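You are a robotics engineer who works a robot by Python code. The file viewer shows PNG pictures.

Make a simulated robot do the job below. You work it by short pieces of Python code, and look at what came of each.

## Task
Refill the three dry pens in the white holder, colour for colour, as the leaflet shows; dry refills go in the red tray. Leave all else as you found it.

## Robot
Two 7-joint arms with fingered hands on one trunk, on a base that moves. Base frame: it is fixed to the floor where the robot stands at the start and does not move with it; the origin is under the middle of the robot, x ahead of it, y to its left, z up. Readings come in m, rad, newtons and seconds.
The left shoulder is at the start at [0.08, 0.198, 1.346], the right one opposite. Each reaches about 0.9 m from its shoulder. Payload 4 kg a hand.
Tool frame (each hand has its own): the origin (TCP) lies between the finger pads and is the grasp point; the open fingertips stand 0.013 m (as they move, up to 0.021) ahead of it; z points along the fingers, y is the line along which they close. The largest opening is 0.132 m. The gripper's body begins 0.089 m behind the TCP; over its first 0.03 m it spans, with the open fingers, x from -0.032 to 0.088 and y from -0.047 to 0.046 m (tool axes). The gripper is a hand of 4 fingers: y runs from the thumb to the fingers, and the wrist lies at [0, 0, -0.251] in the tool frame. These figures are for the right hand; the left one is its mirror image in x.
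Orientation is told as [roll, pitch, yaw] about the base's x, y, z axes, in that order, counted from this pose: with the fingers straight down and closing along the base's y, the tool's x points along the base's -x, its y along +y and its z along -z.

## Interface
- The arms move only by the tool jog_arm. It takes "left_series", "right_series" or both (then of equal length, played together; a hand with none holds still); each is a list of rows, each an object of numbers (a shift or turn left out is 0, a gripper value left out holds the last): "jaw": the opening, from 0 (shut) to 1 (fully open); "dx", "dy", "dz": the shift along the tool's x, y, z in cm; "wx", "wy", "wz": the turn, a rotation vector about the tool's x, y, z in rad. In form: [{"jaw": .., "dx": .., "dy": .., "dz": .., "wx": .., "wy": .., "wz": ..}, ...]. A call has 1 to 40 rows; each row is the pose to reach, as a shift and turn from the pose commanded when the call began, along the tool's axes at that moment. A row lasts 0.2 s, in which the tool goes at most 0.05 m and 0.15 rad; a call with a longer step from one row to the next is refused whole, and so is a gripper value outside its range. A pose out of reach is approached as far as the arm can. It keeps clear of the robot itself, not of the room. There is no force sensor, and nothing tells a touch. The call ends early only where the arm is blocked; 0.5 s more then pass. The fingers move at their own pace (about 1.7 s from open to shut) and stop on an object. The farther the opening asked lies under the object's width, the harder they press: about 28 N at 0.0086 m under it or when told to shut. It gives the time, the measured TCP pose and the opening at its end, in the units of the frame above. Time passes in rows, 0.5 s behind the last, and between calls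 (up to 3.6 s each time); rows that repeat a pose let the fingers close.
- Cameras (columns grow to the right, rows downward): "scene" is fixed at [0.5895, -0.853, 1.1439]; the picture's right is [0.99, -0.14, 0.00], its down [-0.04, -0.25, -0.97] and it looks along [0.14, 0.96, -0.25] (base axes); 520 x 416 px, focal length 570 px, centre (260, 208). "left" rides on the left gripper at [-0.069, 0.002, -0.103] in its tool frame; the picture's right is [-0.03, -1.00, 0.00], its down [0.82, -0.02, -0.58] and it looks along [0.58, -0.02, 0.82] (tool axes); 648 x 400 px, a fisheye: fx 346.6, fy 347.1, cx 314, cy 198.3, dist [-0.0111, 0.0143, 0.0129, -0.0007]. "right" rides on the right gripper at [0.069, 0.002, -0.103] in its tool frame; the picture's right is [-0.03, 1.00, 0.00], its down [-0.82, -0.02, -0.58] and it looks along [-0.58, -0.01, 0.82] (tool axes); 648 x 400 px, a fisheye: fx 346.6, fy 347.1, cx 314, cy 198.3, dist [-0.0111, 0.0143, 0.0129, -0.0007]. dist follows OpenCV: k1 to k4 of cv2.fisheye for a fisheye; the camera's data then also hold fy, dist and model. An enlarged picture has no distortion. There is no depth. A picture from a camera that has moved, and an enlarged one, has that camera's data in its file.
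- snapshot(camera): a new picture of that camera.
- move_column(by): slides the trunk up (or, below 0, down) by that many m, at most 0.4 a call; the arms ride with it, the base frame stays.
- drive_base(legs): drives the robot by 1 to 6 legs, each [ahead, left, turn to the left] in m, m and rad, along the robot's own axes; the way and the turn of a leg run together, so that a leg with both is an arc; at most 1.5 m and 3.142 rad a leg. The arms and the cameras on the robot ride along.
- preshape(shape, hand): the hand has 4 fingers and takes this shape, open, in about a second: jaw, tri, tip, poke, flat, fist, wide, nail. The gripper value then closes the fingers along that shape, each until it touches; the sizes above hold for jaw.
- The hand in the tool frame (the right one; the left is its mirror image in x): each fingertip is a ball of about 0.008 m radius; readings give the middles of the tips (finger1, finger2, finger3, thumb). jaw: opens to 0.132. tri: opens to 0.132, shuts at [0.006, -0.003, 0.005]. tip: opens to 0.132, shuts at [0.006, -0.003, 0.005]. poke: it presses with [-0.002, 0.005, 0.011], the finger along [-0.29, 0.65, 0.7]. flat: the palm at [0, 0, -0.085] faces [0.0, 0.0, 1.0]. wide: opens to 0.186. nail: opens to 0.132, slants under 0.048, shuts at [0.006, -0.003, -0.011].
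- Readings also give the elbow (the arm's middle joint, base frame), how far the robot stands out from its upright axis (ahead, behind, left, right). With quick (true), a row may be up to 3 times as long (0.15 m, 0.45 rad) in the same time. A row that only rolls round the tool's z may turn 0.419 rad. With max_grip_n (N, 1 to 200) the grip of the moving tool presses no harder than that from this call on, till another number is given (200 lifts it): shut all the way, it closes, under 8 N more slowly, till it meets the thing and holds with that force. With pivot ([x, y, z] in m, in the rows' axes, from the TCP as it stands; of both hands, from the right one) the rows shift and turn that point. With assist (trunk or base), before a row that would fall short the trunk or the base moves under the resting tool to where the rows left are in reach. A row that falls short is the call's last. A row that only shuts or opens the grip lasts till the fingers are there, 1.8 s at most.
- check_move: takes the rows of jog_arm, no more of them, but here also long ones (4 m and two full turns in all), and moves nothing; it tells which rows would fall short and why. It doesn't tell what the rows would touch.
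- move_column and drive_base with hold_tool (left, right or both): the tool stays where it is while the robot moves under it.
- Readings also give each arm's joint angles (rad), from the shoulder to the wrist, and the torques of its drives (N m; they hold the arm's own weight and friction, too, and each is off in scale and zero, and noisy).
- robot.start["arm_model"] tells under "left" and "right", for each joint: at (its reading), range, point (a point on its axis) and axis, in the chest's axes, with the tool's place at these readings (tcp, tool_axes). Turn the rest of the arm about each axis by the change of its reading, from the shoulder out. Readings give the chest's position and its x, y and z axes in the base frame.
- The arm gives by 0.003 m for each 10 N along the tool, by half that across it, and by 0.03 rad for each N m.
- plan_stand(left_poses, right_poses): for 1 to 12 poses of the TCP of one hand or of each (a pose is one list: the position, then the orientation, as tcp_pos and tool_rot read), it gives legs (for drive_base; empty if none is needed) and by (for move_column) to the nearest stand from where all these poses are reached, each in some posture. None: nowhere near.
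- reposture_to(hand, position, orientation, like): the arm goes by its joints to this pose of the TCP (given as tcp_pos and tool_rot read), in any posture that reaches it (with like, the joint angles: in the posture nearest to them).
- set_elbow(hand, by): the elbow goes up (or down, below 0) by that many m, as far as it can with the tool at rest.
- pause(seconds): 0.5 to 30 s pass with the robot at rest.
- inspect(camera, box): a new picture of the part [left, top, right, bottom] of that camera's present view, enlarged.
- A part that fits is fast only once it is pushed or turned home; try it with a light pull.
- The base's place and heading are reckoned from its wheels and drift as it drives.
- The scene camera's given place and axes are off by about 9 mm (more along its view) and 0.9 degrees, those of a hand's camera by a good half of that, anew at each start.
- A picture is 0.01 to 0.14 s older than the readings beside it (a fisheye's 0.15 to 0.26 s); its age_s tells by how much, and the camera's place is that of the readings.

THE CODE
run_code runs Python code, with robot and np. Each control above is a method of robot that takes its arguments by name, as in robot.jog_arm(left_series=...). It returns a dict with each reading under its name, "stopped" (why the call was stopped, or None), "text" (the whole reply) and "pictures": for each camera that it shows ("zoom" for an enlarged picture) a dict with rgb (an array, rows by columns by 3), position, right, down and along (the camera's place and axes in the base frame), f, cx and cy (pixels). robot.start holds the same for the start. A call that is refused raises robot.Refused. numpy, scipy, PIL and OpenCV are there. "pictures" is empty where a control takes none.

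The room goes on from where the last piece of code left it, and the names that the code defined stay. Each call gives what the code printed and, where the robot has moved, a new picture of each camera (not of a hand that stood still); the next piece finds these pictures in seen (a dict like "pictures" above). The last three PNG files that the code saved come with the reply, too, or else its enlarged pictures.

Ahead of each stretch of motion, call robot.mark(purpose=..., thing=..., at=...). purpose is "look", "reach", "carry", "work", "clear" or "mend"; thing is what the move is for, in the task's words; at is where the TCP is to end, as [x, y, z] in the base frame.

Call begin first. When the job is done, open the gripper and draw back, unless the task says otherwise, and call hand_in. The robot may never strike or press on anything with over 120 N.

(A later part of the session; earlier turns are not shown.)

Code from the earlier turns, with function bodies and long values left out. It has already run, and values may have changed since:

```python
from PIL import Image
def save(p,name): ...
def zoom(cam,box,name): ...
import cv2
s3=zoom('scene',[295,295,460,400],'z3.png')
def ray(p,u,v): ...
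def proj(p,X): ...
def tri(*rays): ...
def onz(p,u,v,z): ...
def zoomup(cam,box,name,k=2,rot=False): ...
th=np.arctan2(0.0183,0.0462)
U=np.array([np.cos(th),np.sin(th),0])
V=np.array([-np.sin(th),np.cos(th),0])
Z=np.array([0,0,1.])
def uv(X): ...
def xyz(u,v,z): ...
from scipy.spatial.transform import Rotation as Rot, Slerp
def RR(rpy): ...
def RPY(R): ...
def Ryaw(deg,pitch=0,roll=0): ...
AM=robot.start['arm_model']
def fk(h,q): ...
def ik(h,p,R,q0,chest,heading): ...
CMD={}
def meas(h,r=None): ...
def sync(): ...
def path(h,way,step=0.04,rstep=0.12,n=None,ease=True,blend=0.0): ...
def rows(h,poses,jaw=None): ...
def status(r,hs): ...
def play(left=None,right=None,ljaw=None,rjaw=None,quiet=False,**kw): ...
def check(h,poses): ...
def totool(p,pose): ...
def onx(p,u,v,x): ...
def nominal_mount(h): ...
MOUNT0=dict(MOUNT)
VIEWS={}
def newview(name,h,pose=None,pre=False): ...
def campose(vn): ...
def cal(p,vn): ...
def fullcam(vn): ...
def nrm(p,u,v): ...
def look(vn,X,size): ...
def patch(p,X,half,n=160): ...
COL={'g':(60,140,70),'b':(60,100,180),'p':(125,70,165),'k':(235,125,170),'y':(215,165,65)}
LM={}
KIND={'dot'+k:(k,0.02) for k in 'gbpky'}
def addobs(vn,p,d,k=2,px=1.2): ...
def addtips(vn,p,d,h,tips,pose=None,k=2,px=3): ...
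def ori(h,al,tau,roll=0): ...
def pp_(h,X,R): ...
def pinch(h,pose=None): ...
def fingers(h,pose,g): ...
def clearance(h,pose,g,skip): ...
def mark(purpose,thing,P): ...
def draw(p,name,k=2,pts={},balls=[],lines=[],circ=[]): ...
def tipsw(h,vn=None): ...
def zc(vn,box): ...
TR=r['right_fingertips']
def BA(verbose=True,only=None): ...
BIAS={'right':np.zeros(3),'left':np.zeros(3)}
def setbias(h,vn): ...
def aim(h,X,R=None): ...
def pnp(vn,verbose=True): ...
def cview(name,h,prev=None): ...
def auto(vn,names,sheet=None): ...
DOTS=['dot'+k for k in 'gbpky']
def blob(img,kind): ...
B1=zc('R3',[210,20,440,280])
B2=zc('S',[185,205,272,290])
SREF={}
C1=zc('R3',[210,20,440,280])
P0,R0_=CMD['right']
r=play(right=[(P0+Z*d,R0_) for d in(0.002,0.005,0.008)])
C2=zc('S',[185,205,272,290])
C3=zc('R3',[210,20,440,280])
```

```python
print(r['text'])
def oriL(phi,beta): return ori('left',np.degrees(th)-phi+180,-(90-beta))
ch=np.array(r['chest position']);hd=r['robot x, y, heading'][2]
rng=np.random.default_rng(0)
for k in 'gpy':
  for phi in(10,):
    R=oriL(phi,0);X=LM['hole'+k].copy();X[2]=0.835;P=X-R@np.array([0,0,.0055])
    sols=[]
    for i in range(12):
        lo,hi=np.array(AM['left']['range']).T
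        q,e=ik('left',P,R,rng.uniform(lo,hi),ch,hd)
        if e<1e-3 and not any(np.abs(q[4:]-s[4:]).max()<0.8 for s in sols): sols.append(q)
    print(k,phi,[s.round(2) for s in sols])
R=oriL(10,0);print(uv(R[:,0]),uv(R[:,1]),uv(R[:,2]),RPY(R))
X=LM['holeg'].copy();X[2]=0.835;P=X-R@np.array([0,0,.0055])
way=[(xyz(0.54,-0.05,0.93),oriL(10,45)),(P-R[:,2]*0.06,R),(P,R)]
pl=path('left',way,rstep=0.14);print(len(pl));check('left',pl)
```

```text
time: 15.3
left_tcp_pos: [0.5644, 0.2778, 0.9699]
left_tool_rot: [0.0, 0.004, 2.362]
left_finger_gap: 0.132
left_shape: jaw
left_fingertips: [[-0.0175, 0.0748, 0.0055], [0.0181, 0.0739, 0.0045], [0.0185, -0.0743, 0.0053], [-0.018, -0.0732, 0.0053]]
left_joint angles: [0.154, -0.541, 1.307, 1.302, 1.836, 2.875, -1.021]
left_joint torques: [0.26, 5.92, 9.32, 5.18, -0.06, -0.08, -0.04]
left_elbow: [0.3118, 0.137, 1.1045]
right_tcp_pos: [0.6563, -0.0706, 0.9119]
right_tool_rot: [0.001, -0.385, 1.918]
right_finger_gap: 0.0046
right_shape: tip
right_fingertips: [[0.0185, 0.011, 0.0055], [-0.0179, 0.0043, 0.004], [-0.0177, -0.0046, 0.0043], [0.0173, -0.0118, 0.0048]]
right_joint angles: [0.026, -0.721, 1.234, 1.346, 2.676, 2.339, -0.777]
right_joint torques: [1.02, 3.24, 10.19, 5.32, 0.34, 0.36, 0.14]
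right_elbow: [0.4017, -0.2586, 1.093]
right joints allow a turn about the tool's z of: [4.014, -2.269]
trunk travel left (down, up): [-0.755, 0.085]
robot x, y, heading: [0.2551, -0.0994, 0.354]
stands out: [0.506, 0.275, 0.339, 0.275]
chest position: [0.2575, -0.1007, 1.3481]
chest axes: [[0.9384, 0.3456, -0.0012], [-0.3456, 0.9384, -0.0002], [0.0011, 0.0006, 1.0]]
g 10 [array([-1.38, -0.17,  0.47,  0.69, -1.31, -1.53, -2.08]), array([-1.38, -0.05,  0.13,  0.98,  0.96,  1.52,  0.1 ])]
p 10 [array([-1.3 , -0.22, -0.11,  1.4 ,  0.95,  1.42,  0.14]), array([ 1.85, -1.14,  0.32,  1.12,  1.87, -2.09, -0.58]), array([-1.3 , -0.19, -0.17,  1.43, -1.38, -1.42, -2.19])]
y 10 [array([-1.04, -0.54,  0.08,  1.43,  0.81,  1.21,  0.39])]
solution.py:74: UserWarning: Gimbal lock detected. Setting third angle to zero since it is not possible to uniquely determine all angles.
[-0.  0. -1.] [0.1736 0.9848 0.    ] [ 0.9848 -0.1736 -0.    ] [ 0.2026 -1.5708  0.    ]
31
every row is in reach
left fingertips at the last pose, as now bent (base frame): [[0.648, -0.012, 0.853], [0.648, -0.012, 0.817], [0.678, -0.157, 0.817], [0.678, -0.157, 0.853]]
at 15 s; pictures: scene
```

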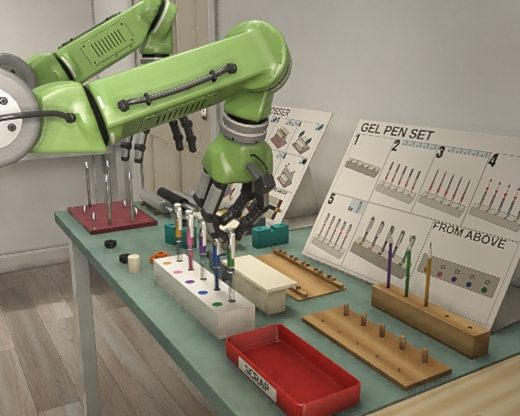

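```python
def bodypts(h,pose):
    P,R=pose;s=1 if h=='right' else -1
    pts=[[x,y,z,0.012] for x in(-.022,.022) for y in(-.038,0,.038) for z in(-.1,-.13)]+[[s*.075,0,-.11,.022],[0,0,-.17,.04],[0,0,-.21,.045],[0,0,-.25,.055]]
    pts=np.array(pts);return np.c_[P+pts[:,:3]@R.T,pts[:,3]]
def handpts(h,pose,g): return np.vstack([fingers(h,pose,g),bodypts(h,pose)])
def boxd(F,lo,hi):
    Q=np.c_[F[:,:3]@U,F[:,:3]@V,F[:,2]];d=np.maximum(np.maximum(np.array(lo)-Q,Q-np.array(hi)),0);return (np.linalg.norm(d,axis=1)-F[:,3]).min()
def envclear(h,pose,g):
    F=handpts(h,pose,g)
    return dict(table=boxd(F,[.48,-.6,.7],[1.1,.5,.763]),holder=boxd(F,[.548,-.353,.76],[.608,-.095,.803]),pens=boxd(F,[.580,-.333,.8],[.594,-.118,.905]),small=boxd(F,[.5,-.06,.76],[.62,.2,.80]),tray=boxd(F,[.53,-.58,.76],[.63,-.40,.79]))
def handgap(pl,gl,pr,gr):
    A=handpts('left',pl,gl);B=handpts('right',pr,gr)
    return (np.linalg.norm(A[:,None,:3]-B[None,:,:3],axis=2)-A[:,None,3]-B[None,:,3]).min()
RL=oriL(10,0);ZL=0.8345
def holdpose(k,back=0.0):
    X=LM['hole'+k].copy();X[2]=ZL;return (X-RL@np.array([0,0,.0055+back])-BIAS['left'],RL)
sl=Slerp([0,1],Rot.from_matrix([CMD['left'][1],RL]))
way=[(xyz(0.545,0.0,0.96),sl(0.35).as_matrix()),(xyz(0.515,-0.15,0.90),sl(0.72).as_matrix()),holdpose('g',0.05)]
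pl=path('left',way,rstep=0.14,blend=3);print(len(pl));check('left',pl)
for i,p in enumerate(pl):
    g=max(0.024,0.132-0.0155*i);print(i,uv(p[0]).round(3),uv(p[1][:,2]).round(2),{k:int(v*1e3) for k,v in envclear('left',p,g).items()},int(1e3*handgap(p,g,CMD['right'],0)))
print('final gap to right hand',handgap(holdpose('g'),0.006,(CMD['right'][0]+Z*0.008,CMD['right'][1]),0.006), clearance('left',holdpose('g'),0.022,'g'))
```

```text
22
every row is in reach
left fingertips at the last pose, as now bent (base frame): [[0.599, -0.022, 0.853], [0.599, -0.022, 0.817], [0.629, -0.167, 0.817], [0.629, -0.167, 0.853]]
0 [0.625 0.05  0.969] [ 0.01  0.01 -1.  ] {'table': 191, 'holder': 180, 'pens': 128, 'small': 154, 'tray': 431} 279
1 [0.62  0.047 0.969] [ 0.03  0.04 -1.  ] {'table': 189, 'holder': 178, 'pens': 128, 'small': 152, 'tray': 432} 280
2 [0.613 0.042 0.968] [ 0.07  0.08 -0.99] {'table': 185, 'holder': 176, 'pens': 128, 'small': 148, 'tray': 431} 279
3 [0.602 0.036 0.967] [ 0.13  0.14 -0.98] {'table': 180, 'holder': 172, 'pens': 127, 'small': 143, 'tray': 429} 278
4 [0.589 0.028 0.965] [ 0.21  0.2  -0.96] {'table': 175, 'holder': 167, 'pens': 125, 'small': 138, 'tray': 425} 274
5 [0.577 0.018 0.963] [ 0.29  0.26 -0.92] {'table': 172, 'holder': 162, 'pens': 121, 'small': 135, 'tray': 419} 258
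6 [0.566 0.007 0.96 ] [ 0.37  0.3  -0.88] {'table': 168, 'holder': 154, 'pens': 111, 'small': 131, 'tray': 410} 243
7 [ 0.556 -0.007  0.955] [ 0.46  0.33 -0.83] {'table': 164, 'holder': 145, 'pens': 95, 'small': 127, 'tray': 397} 226
8 [ 0.547 -0.023  0.95 ] [ 0.54  0.35 -0.76] {'table': 157, 'holder': 134, 'pens': 78, 'small': 120, 'tray': 376} 205
9 [ 0.539 -0.041  0.943] [ 0.62  0.36 -0.7 ] {'table': 149, 'holder': 121, 'pens': 61, 'small': 112, 'tray': 353} 184
10 [ 0.533 -0.061  0.935] [ 0.7   0.35 -0.63] {'table': 140, 'holder': 108, 'pens': 45, 'small': 103, 'tray': 326} 163
11 [ 0.528 -0.084  0.926] [ 0.77  0.33 -0.55] {'table': 130, 'holder': 96, 'pens': 34, 'small': 95, 'tray': 297} 139
12 [ 0.525 -0.109  0.917] [ 0.83  0.3  -0.47] {'table': 120, 'holder': 86, 'pens': 36, 'small': 92, 'tray': 268} 117
13 [ 0.523 -0.135  0.906] [ 0.88  0.26 -0.39] {'table': 109, 'holder': 76, 'pens': 37, 'small': 92, 'tray': 238} 99
14 [ 0.522 -0.162  0.895] [ 0.93  0.2  -0.32] {'table': 97, 'holder': 66, 'pens': 36, 'small': 99, 'tray': 208} 85
15 [ 0.522 -0.191  0.883] [ 0.96  0.14 -0.24] {'table': 86, 'holder': 55, 'pens': 37, 'small': 111, 'tray': 178} 69
16 [ 0.523 -0.221  0.871] [ 0.98  0.06 -0.17] {'table': 74, 'holder': 43, 'pens': 39, 'small': 126, 'tray': 147} 53
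17 [ 0.525 -0.253  0.859] [ 0.99 -0.01 -0.1 ] {'table': 63, 'holder': 31, 'pens': 39, 'small': 144, 'tray': 115} 45
18 [ 0.528 -0.28   0.848] [ 1.   -0.08 -0.05] {'table': 53, 'holder': 20, 'pens': 35, 'small': 162, 'tray': 88} 45
19 [ 0.53  -0.299  0.841] [ 0.99 -0.13 -0.02] {'table': 46, 'holder': 13, 'pens': 33, 'small': 176, 'tray': 68} 45
20 [ 0.531 -0.31   0.836] [ 0.99 -0.16 -0.01] {'table': 42, 'holder': 8, 'pens': 32, 'small': 185, 'tray': 57} 49
21 [ 0.531 -0.314  0.834] [ 0.98 -0.17  0.  ] {'table': 41, 'holder': 7, 'pens': 31, 'small': 188, 'tray': 53} 51
final gap to right hand 0.041670512494580585 2.1
at 15 s; pictures: scene
```

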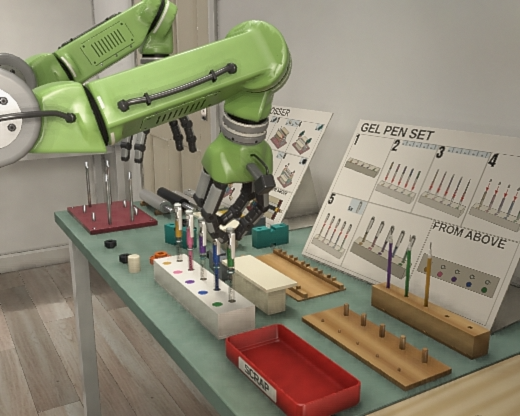

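```python
RL=oriL(4,0)
sl=Slerp([0,1],Rot.from_matrix([CMD['left'][1],RL]))
way=[(xyz(0.545,0.0,0.96),sl(0.35).as_matrix()),(xyz(0.515,-0.15,0.90),sl(0.72).as_matrix()),holdpose('g',0.045)]
pl=path('left',way,rstep=0.14,blend=3)
t=robot.check_move(left_series=rows('left',pl+[holdpose('g')]))['text'];print(t,clearance('left',holdpose('g'),0.02,'g'))
if 'fall short' not in t:
    P0,R0_=CMD['right'];n=len(pl)
    pr_=[(P0+(Z*0.008+U*0.001)*np.clip((i-n+9)/5,0,1),R0_) for i in range(n)]
    mark('reach','barrel of the green pen',pl[-1][0])
    r=play(left=pl,right=pr_,ljaw=0.15)
```

```text
every row is in reach
left fingertips at the last pose, as now bent (base frame): [[0.641, -0.014, 0.853], [0.641, -0.014, 0.817], [0.686, -0.155, 0.817], [0.686, -0.155, 0.853]] 6.0
left t 20.8 uvz [ 0.5348 -0.3211  0.836 ] err mm(uvz) [-0.9 -1.4  1.5] rot err [ 0.002 -0.002  0.001] gap 0.0198
  tips [[-0.0182, 0.0176, 0.0045], [0.0181, 0.0178, 0.0049], [0.0184, -0.0183, 0.0055], [-0.0177, -0.0177, 0.0055]] 
  q [-1.552, -0.028, 0.272, 0.773, 0.955, 1.84, -0.026] chest [0.2566, -0.1016, 1.3485]
right t 20.8 uvz [ 0.5879 -0.3078  0.9207] err mm(uvz) [-0.5 -0.8  0.3] rot err [-0.001 -0.002 -0.006] gap 0.0046
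  tips [[0.0185, 0.011, 0.0055], [-0.0179, 0.0043, 0.004], [-0.0177, -0.0046, 0.0043], [0.0173, -0.0118, 0.0048]] 
  q [0.023, -0.714, 1.243, 1.349, 2.655, 2.372, -0.785] chest [0.2566, -0.1016, 1.3485]
at 21 s; pictures: scene, right, left
```

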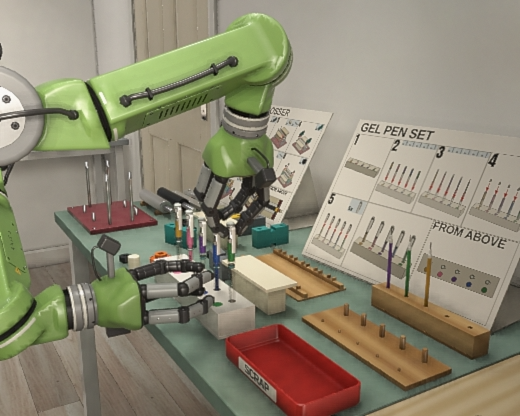

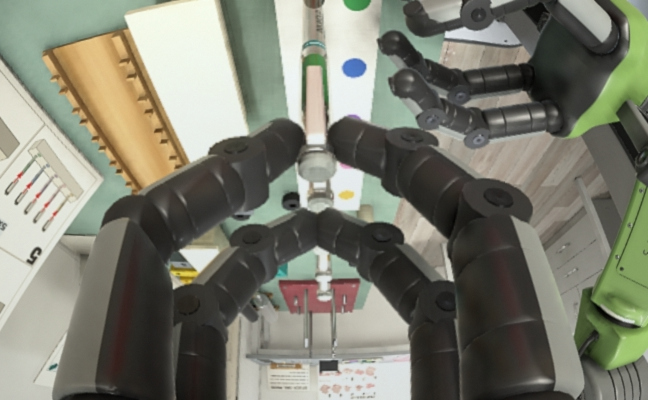

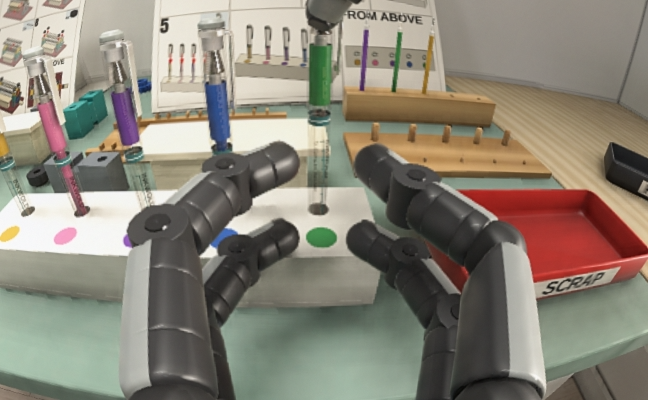

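```python
cview('L2','left');VIEWS['L2']['pose']=(0.5*(VIEWS['L2']['pose'][0]+CMD['left'][0]),VIEWS['L2']['pose'][1])
auto('L2',['dotg','dotk','doty','FAg','FAb','FAp','FAk','Bg','Bb','Bp','Bk','By','gr1'])
pnp('L2')
D1=zc('L2',[210,60,440,290]);draw(D1,'z1.png',pts=LM,balls=tipsw('left','L2'))
D2=zc('L2',[330,10,550,190]);draw(D2,'z2.png',pts=LM)
D3=zc('S',[160,235,260,335]);draw(D3,'z3.png',pts=LM,balls=tipsw('left','L2'))
```

```text
cam-reported minus cmd mm [-1.  -1.1  1.1] [ 0.0034 -0.001   0.0016]
L2 auto ['dotg', 'dotk', 'doty', 'FAk', 'Bb', 'Bp', 'Bk', 'By']
L2 e [ 1.3 -0.9  6.9 -1.8 -2.3  1.1] sd [0.1 0.2 0.2 1.2 0.4 0.5] res {'dotg': 0.6, 'dotk': 0.4, 'doty': 0.4, 'FAk': 0.4, 'Bb': 0.4, 'Bp': 0.6, 'Bk': 0.1, 'By': 0.4}
at 21 s; pictures: z1.png, z2.png, z3.png
```

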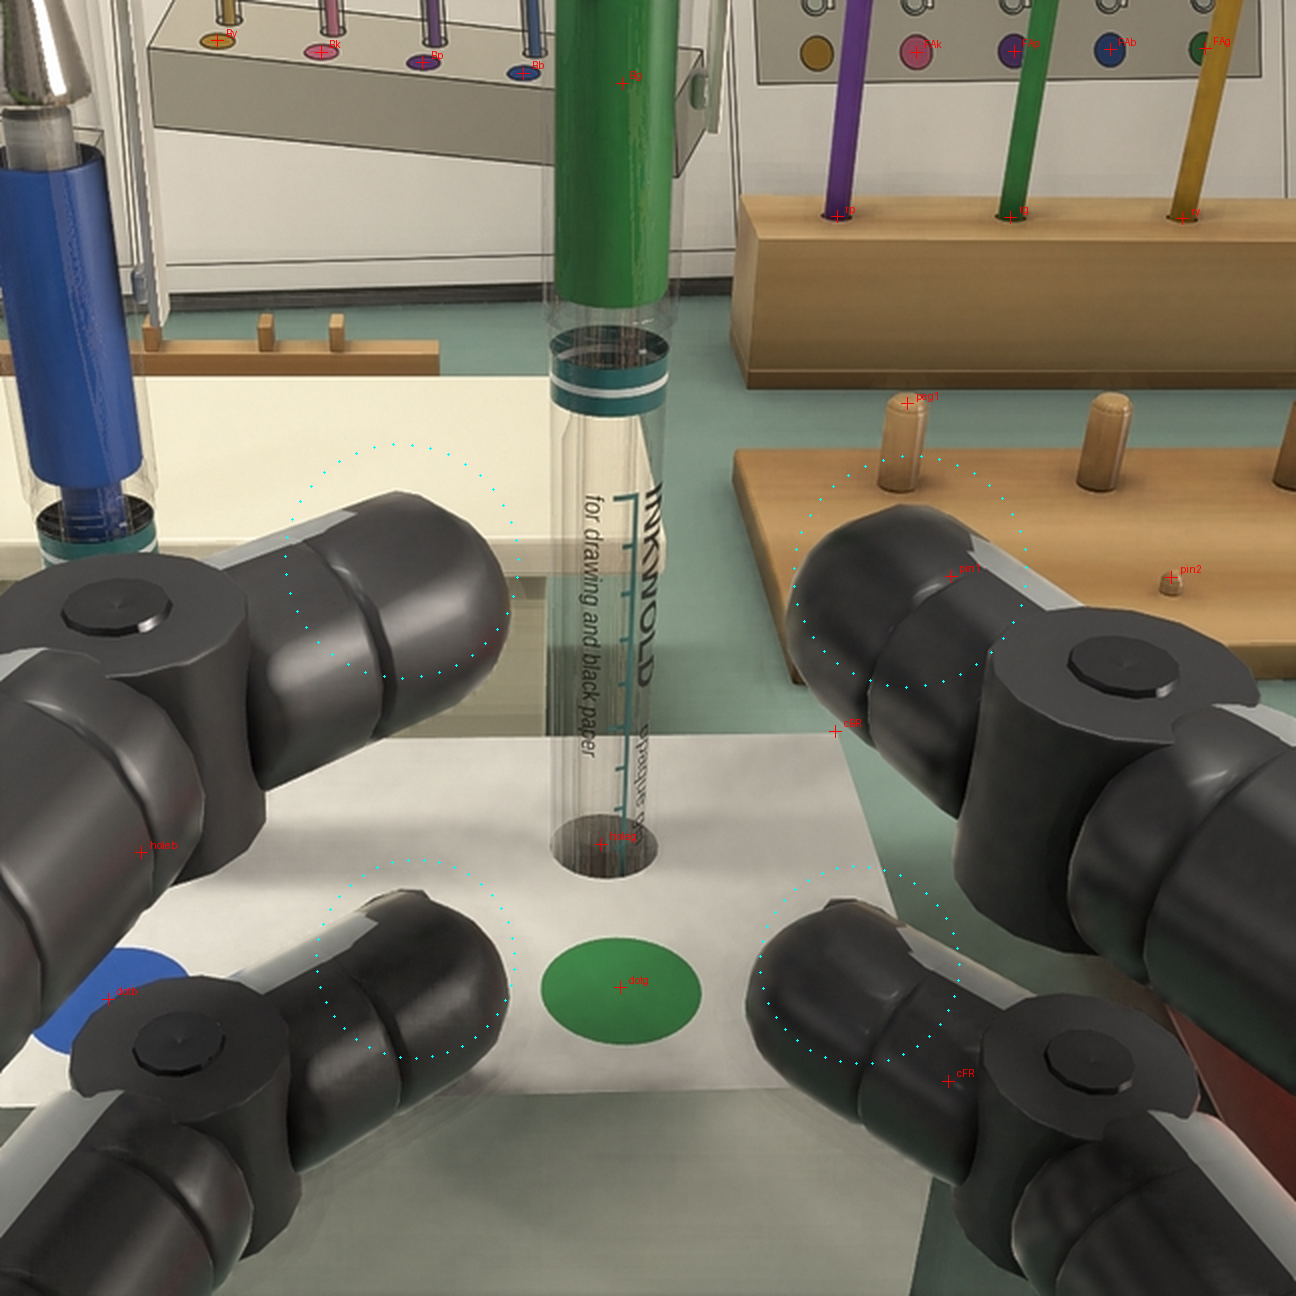

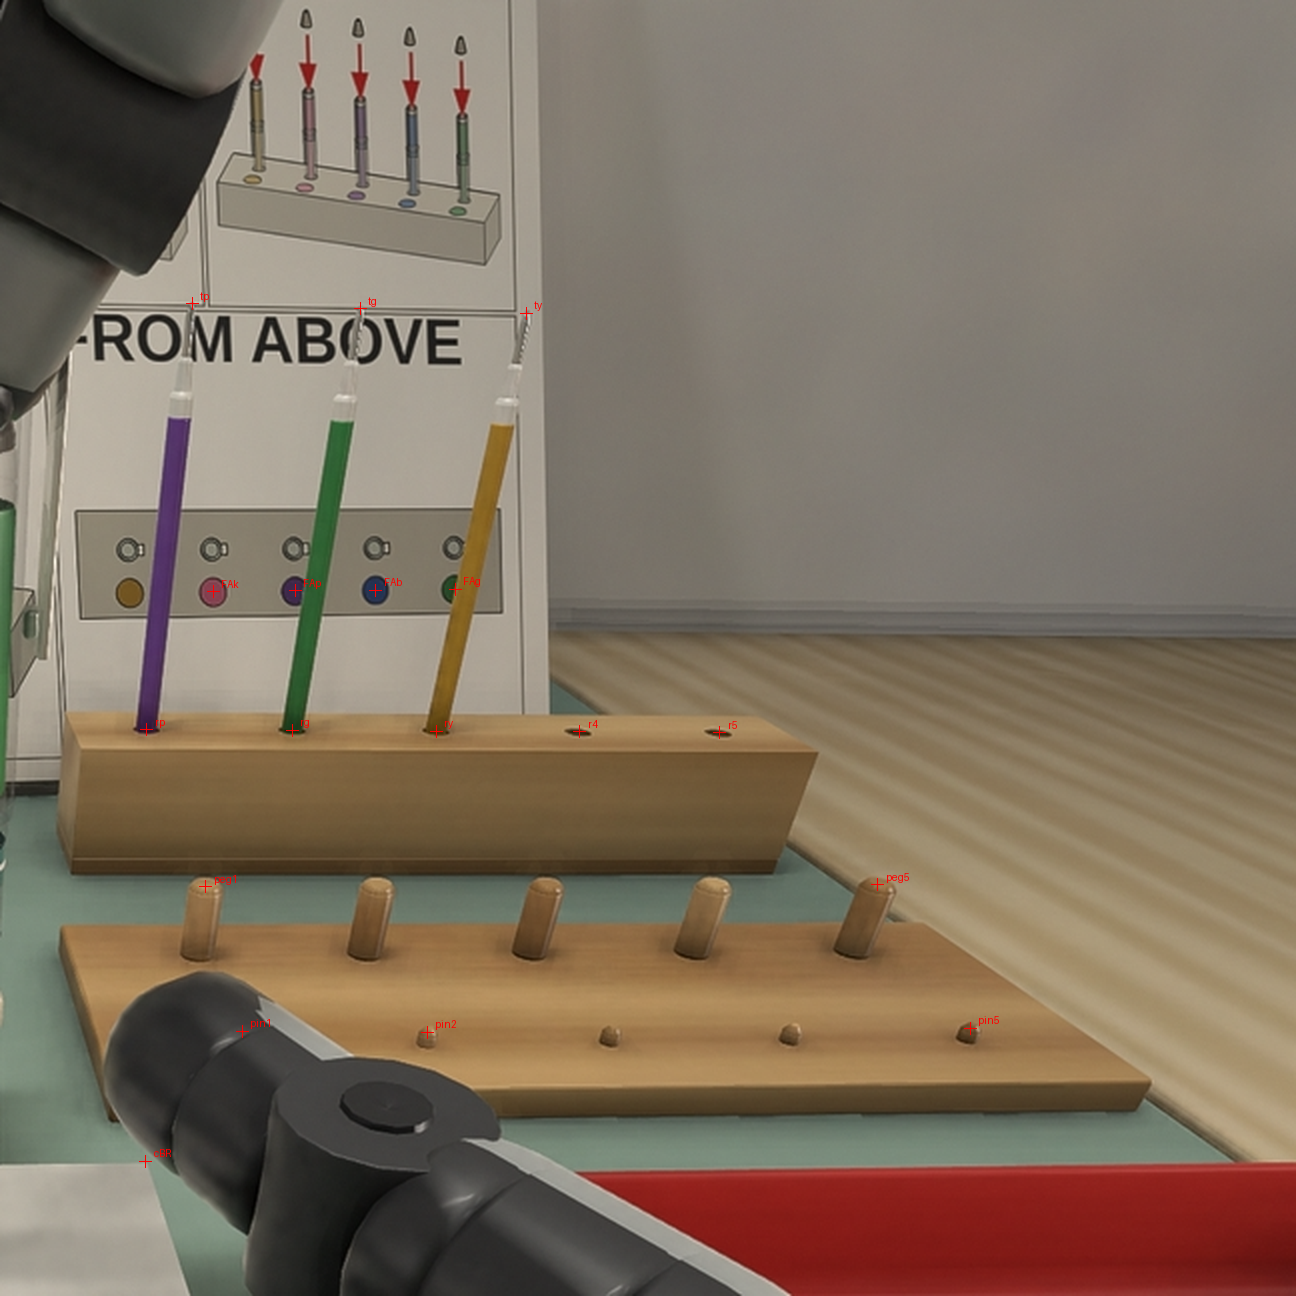

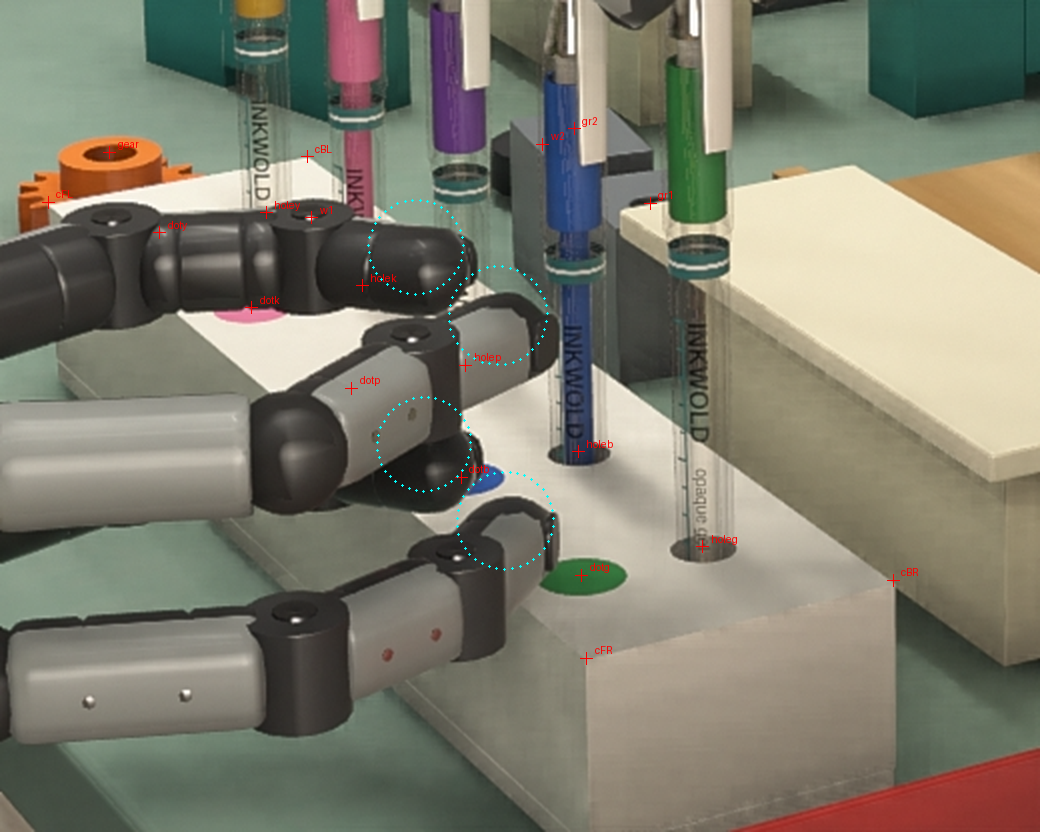

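```python
TL=r['left_fingertips']
addtips('L2',D1,{0:(395,611),3:(902,622),1:(412,994),2:(845,1000)},'left',TL,px=4)
addtips('S',D3,{0:(422,270),3:(503,341),1:(429,465),2:(509,545)},'left',TL,pose='L2',px=3)
addobs('L2',D2,dict(rp=(146.5,730.5),rg=(292.5,731),ry=(436,731.5),r4=(578,732.5),r5=(718,733),peg1=(205.5,883),peg2=(377,883),peg3=(546.5,883),peg5=(877.5,883),pin2=(428,1031),pin3=(611,1030),pin5=(970,1028),tp=(193,305),tg=(362,309),ty=(527,314),FAb=(375.5,590.5),bc=(1151,1082)),px=1.5)
addobs('S',s3,dict(peg2=(216.5,103),peg3=(275.5,137),pin3=(197.5,191),bc=(348,332)),k=1,px=1)
addobs('L2',D1,dict(holeg=(604,846)),px=2)
VIEWS['S']['obs']={n:(o[0],o[1]) for n,o in VIEWS['S']['obs'].items()}
BA(2)
for n in ['dotg','dotb','dotp','dotk','doty','holeg','holep','holey','topg','topp','topy','peg1','peg2','peg3','peg5','pin1','pin2','pin3','pin5','bc','rp','rg','ry','tg','r5','cFRb']: print(n,uv(LM[n]))
setbias('left','L2')
print('left R err',Rot.from_matrix(VIEWS['L2']['fit'][1]@CMD['left'][1].T).as_rotvec())
print([uv(t) for t in tipsw('left','L2')])
# height of the raised pen from the scene picture
def onaxis(p,u,v,A):
    o,d=ray(p,u,v);t=((A-o)[:2]@d[:2])/(d[:2]@d[:2]);X=o+t*d;return X
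E1=zc('S',[205,215,262,305]);draw(E1,'z1.png',pts={'z%d'%z:np.r_[LM['holeg'][:2],z/1000] for z in range(810,925,10)})
```

```text
S 45 rms 0.41 bad []
  tip S ('right', 0, 0) [ 0.38 -0.46]
  tip S ('right', 1, 1) [ 0.33 -0.57]
  tip S ('right', 0, 4) [-0.26  0.27]
  tip S ('right', 3, 5) [0.12 0.26]
  tip S ('right', 2, 6) [-0.23  0.53]
  tip S ('right', 0, 5) [ 0.23 -0.6 ]
  tip S ('right', 3, 6) [-0.   -0.52]
  tip S ('right', 2, 7) [-0.56 -0.27]
  tip S ('left', 0, 8) [-0.38  0.18]
  tip S ('left', 3, 9) [-0.29 -0.05]
  tip S ('left', 1, 10) [-0.22  0.17]
  tip S ('left', 2, 11) [-0.17 -0.31]
R1 37 rms 0.53 bad []
L1 28 rms 0.46 bad []
R0 23 rms 0.53 bad []
L0 21 rms 0.33 bad []
R2 16 rms 0.53 bad []
  tip R2 ('right', 0, 0) [-0.37  0.15]
  tip R2 ('right', 3, 1) [-0.52  0.12]
  tip R2 ('right', 1, 2) [-0.14 -0.43]
  tip R2 ('right', 2, 3) [ 0.22 -0.26]
R3 9 rms 0.33 bad []
L2 26 rms 0.35 bad []
  tip L2 ('left', 0, 0) [0.54 0.14]
  tip L2 ('left', 3, 1) [-0.63  0.13]
  tip L2 ('left', 1, 2) [ 0.19 -0.18]
  tip L2 ('left', 2, 3) [ 0.04 -0.1 ]
right [-1.  -1.6  4.9  0.4  2.1 -6.6] sd [0.4 0.5 0.5 2.7 2.6 3.6]
left [-11.8   4.3  -2.9  -2.1  -4.   -0.3] sd [0.5 0.5 0.5 3.2 2.8 3.3]
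scene [ -4.4  -2.7  -0.5   1.9   0.7 -10.7] sd [2.3 2.1 1.4 1.3 1.5 2.7]
pre [-2.1  0.5  0.1 -0.9 -0.  -5.2] sd [1.6 2.4 0.6 1.4 1.3 3.8]
R1 [-0.3  1.  -0.3  2.7  1.9  5. ]
L1 [-0.2 -0.2  0.2 -0.3 -1.1 -0.4]
R0 [-0.1  0.2  1.2 -0.2  1.2  1.8]
L0 [ 0.1 -0.2 -0.9  0.8 -0.5 -0. ]
R2 [ -0.4  -1.6  -1.2  -0.5  -3.4 -15.3]
R3 [ 0.1  0.7 -0.2  4.5  2.6  3.2]
L2 [ 0.9 -0.1  1.3  0.4 -0.3  3.1]
dotg [ 0.5618 -0.3227  0.8006]
dotb [ 0.562  -0.273   0.8007]
dotp [ 0.5622 -0.2231  0.8007]
dotk [ 0.5623 -0.1733  0.8006]
doty [ 0.5625 -0.1234  0.8007]
holeg [ 0.5856 -0.3228  0.8006]
holep [ 0.5862 -0.2232  0.8006]
holey [ 0.5864 -0.1232  0.8007]
topg [ 0.5859 -0.3227  0.903 ]
topp [ 0.5861 -0.2231  0.9029]
topy [ 0.5865 -0.1231  0.9028]
peg1 [ 0.7427 -0.3928  0.7862]
peg2 [ 0.7432 -0.4325  0.7862]
peg3 [ 0.743  -0.4723  0.7862]
peg5 [ 0.7424 -0.5514  0.7861]
pin1 [ 0.6992 -0.3929  0.7723]
pin2 [ 0.6994 -0.4325  0.7717]
pin3 [ 0.6995 -0.4723  0.7714]
pin5 [ 0.6989 -0.5516  0.7715]
bc [ 0.6815 -0.5812  0.7676]
rp [ 0.8256 -0.3935  0.7957]
rg [ 0.8255 -0.4332  0.7957]
ry [ 0.8254 -0.473   0.7956]
tg [ 0.8254 -0.4332  0.8933]
r5 [ 0.8248 -0.5522  0.7957]
cFRb [ 0.5481 -0.3527  0.7613]
true pinch [ 0.5414 -0.3212  0.8543] bias mm [ 0.2 -1.   1.8]
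left R err [ 0.0038 -0.0013  0.0048]
[array([ 0.5416, -0.3035,  0.8546]), array([ 0.5421, -0.3032,  0.8183]), array([ 0.5403, -0.3393,  0.8179]), array([ 0.5403, -0.3388,  0.854 ])]
at 21 s; pictures: z1.png
```

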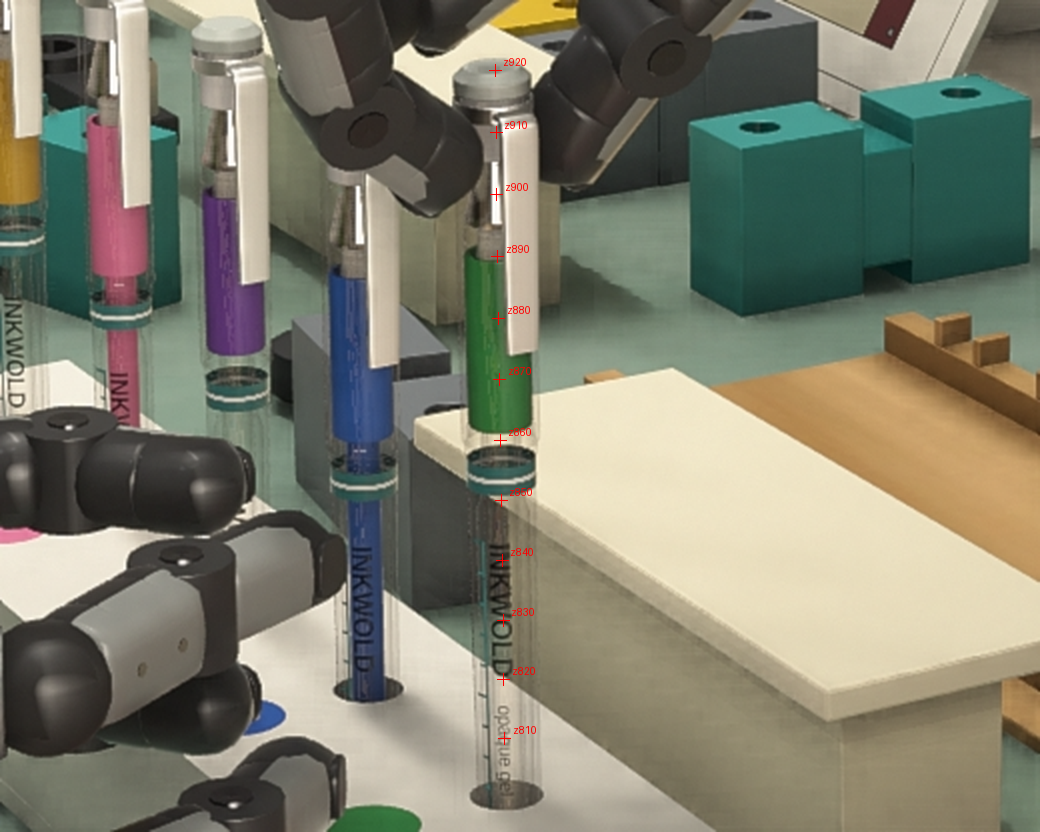

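```python
ZL=0.8335
tg=holdpose('g',-0.0002)
mark('reach','barrel of the green pen',tg[0])
r=play(left=path('left',[tg],step=0.012))
def measure(name,h,prev,names,man=None):
    newview(name,h,CMD[h]);e=np.r_[BIAS[h],0,0,0];VIEWS[name]['fit']=(CMD[h][0]+BIAS[h],CMD[h][1])
    auto(name,names);pnp(name);print('true pinch',uv(pinch(h,VIEWS[name]['fit'])),'minus cmd',(1e3*uv(pinch(h,VIEWS[name]['fit'])-pinch(h))).round(1))
measure('L3','left','L2',DOTS+['FAg','FAb','FAk','Bg','Bb','Bp','Bk','By'])
print([uv(t) for t in tipsw('left','L3')])
ax=[(np.r_[LM['holeg'][:2],0.80],np.r_[LM['holeg'][:2],0.92])]
D1=zc('L3',[210,40,440,270]);draw(D1,'z1.png',pts=LM,balls=tipsw('left','L3'),lines=ax)
D3=zc('S',[190,235,270,315]);draw(D3,'z2.png',balls=tipsw('left','L3'),lines=ax)
```

```text
left t 22.3 uvz [ 0.5801 -0.3217  0.8307] err mm(uvz) [ 0.  -0.3 -1. ] rot err [ 0.002 -0.002  0.003] gap 0.0198
  tips [[-0.0182, 0.0176, 0.0045], [0.0181, 0.0178, 0.0049], [0.0184, -0.0183, 0.0055], [-0.0177, -0.0177, 0.0055]] 
  q [-1.41, 0.014, 0.237, 0.738, 0.944, 1.682, 0.079] chest [0.2568, -0.1017, 1.3485]
L3 auto ['dotg', 'dotp', 'dotk', 'FAg', 'FAb', 'FAk', 'Bb', 'Bp', 'Bk', 'By']
L3 e [ 0.1  0.7 -0.8  4.2 -1.4  6. ] sd [0.1 0.1 0.2 0.9 0.4 0.4] res {'dotg': 0.3, 'dotp': 0.5, 'dotk': 0.7, 'FAg': 0.6, 'FAb': 0.3, 'FAk': 0.1, 'Bb': 0.2, 'Bp': 0.4, 'Bk': 0.3, 'By': 0.4}
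true pinch [ 0.5858 -0.3212  0.8489] minus cmd [ 0.3  0.6 -0.7]
[array([ 0.586 , -0.3036,  0.8492]), array([ 0.5865, -0.3033,  0.8129]), array([ 0.5848, -0.3394,  0.8125]), array([ 0.5847, -0.3389,  0.8486])]
at 22 s; pictures: scene, left, z1.png, z2.png
```

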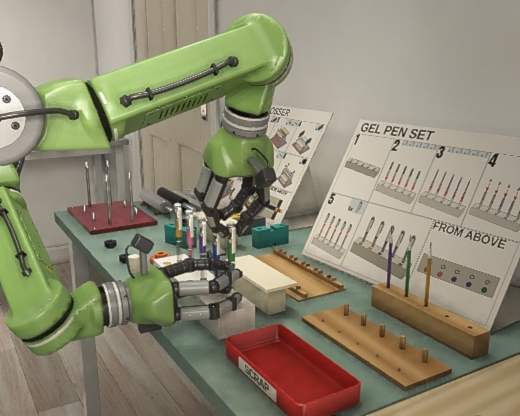

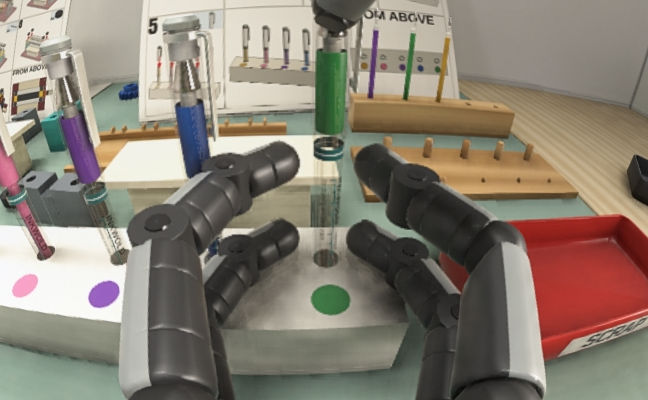

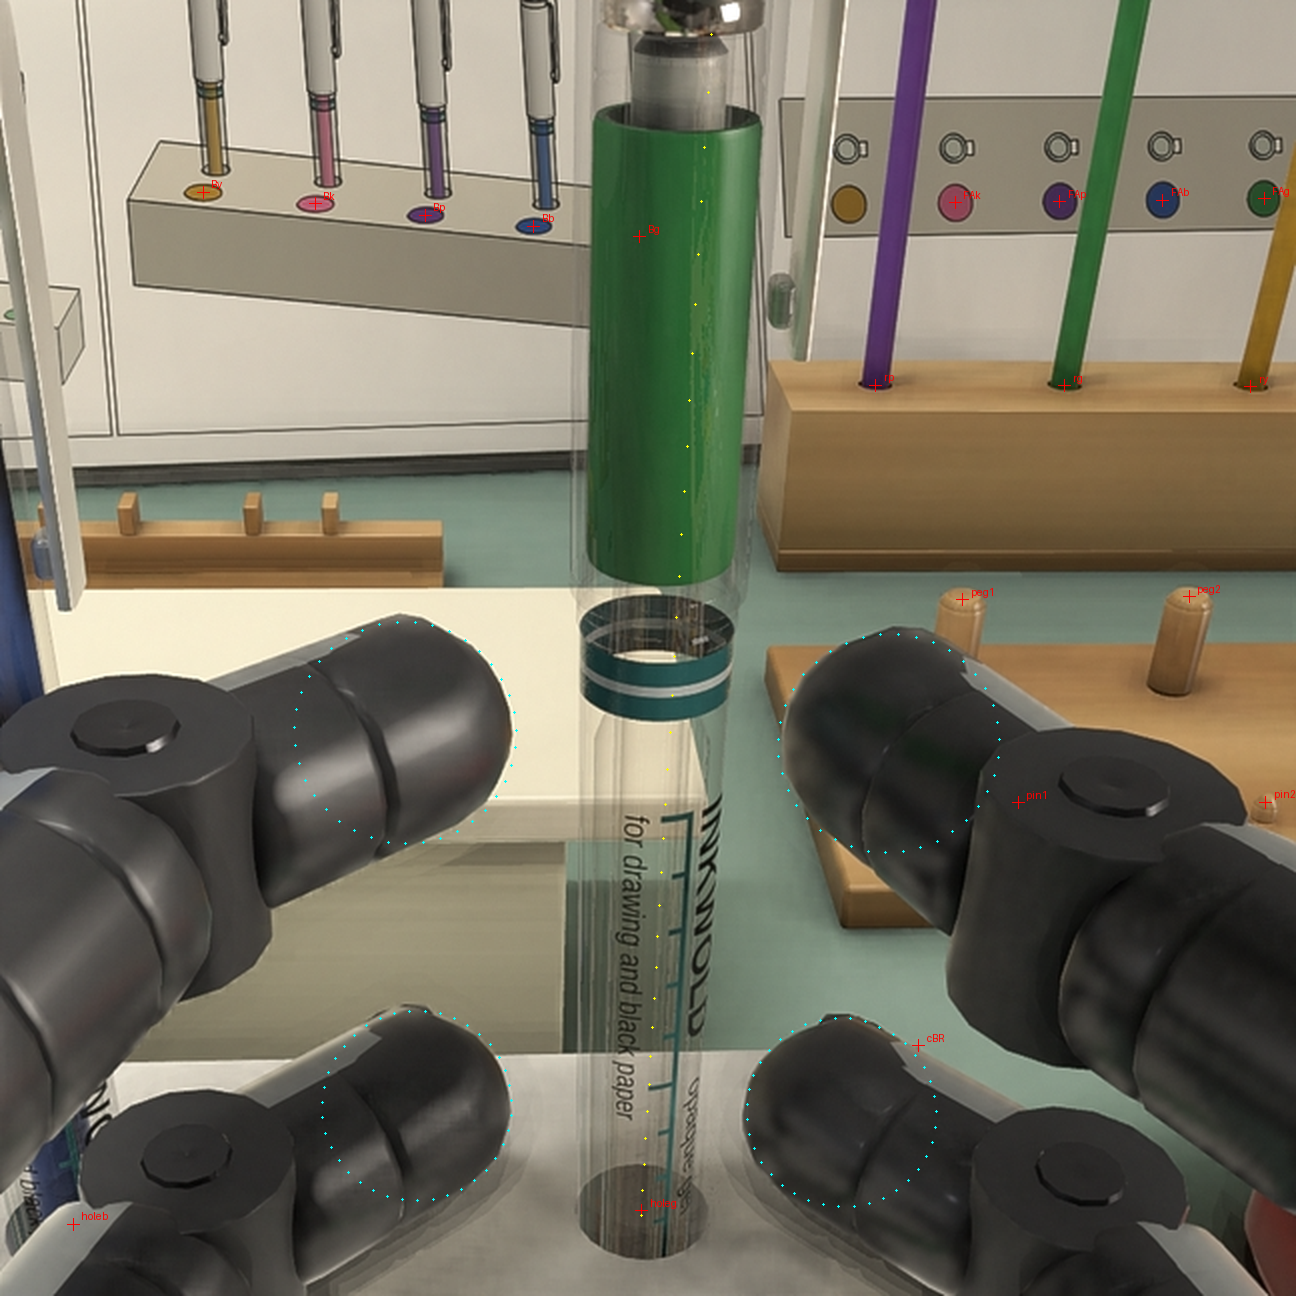

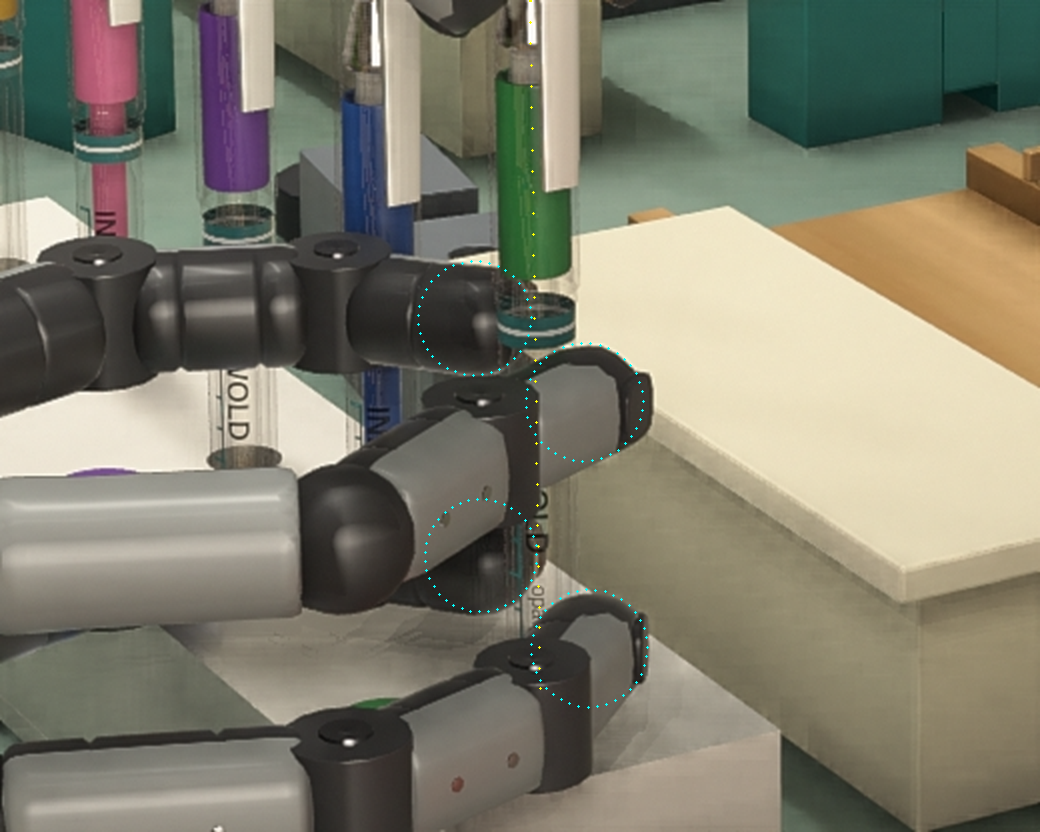

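```python
PL=(CMD['left'][0]+xyz(0.0002,-0.0013,0.0018),CMD['left'][1]);PR=(CMD['right'][0]+xyz(0.0002,-0.0012,0),CMD['right'][1])
mark('reach','barrel of the green pen',PL[0])
r=play(left=[PL,PL],right=[PR,PR],ljaw=[0.15,0.0],max_grip_n=20)
LN=DOTS+['FAg','FAb','FAk','Bg','Bb','Bp','Bk','By']
measure('L4','left','L2',LN)
print([uv(t) for t in tipsw('left','L4')])
D1=zc('L4',[210,10,440,270]);draw(D1,'z1.png',pts=LM,balls=tipsw('left','L4'),lines=ax)
D3=zc('S',[190,215,270,315]);draw(D3,'z2.png',balls=tipsw('left','L4'),lines=ax)
```

```text
left t 23.6 uvz [ 0.5798 -0.3239  0.8332] err mm(uvz) [-0.5 -1.1 -0.3] rot err [ 0.003 -0.002  0.004] gap 0.0057
  tips [[-0.0186, 0.0112, 0.0051], [0.0179, 0.0115, 0.0051], [0.0173, -0.0101, 0.0057], [-0.0181, -0.0102, 0.0052]] 
  q [-1.41, 0.012, 0.243, 0.744, 0.946, 1.681, 0.072] chest [0.2567, -0.1016, 1.3485]
right t 23.6 uvz [ 0.5868 -0.3092  0.9198] err mm(uvz) [-1.7 -1.  -0.6] rot err [-0.001 -0.002 -0.006] gap 0.0046
  tips [[0.0185, 0.011, 0.0055], [-0.0179, 0.0043, 0.004], [-0.0177, -0.0046, 0.0043], [0.0173, -0.0118, 0.0048]] 
  q [0.028, -0.714, 1.246, 1.347, 2.653, 2.375, -0.794] chest [0.2567, -0.1016, 1.3485]
L4 auto ['dotg', 'dotp', 'dotk', 'FAg', 'FAb', 'FAk', 'Bb', 'Bp', 'Bk', 'By']
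L4 e [-0.2  0.3 -0.6  3.6 -1.   4.6] sd [0.1 0.1 0.2 0.9 0.4 0.4] res {'dotg': 0.5, 'dotp': 0.4, 'dotk': 0.6, 'FAg': 0.7, 'FAb': 0.3, 'FAk': 0.2, 'Bb': 0.1, 'Bp': 0.5, 'Bk': 0.3, 'By': 0.4}
true pinch [ 0.5856 -0.3228  0.8509] minus cmd [-0.2  0.4 -0.6]
[array([ 0.5859, -0.3116,  0.8515]), array([ 0.586 , -0.3112,  0.815 ]), array([ 0.5852, -0.3328,  0.8156]), array([ 0.5846, -0.333 ,  0.851 ])]
at 24 s; pictures: scene, left, z1.png, z2.png
```

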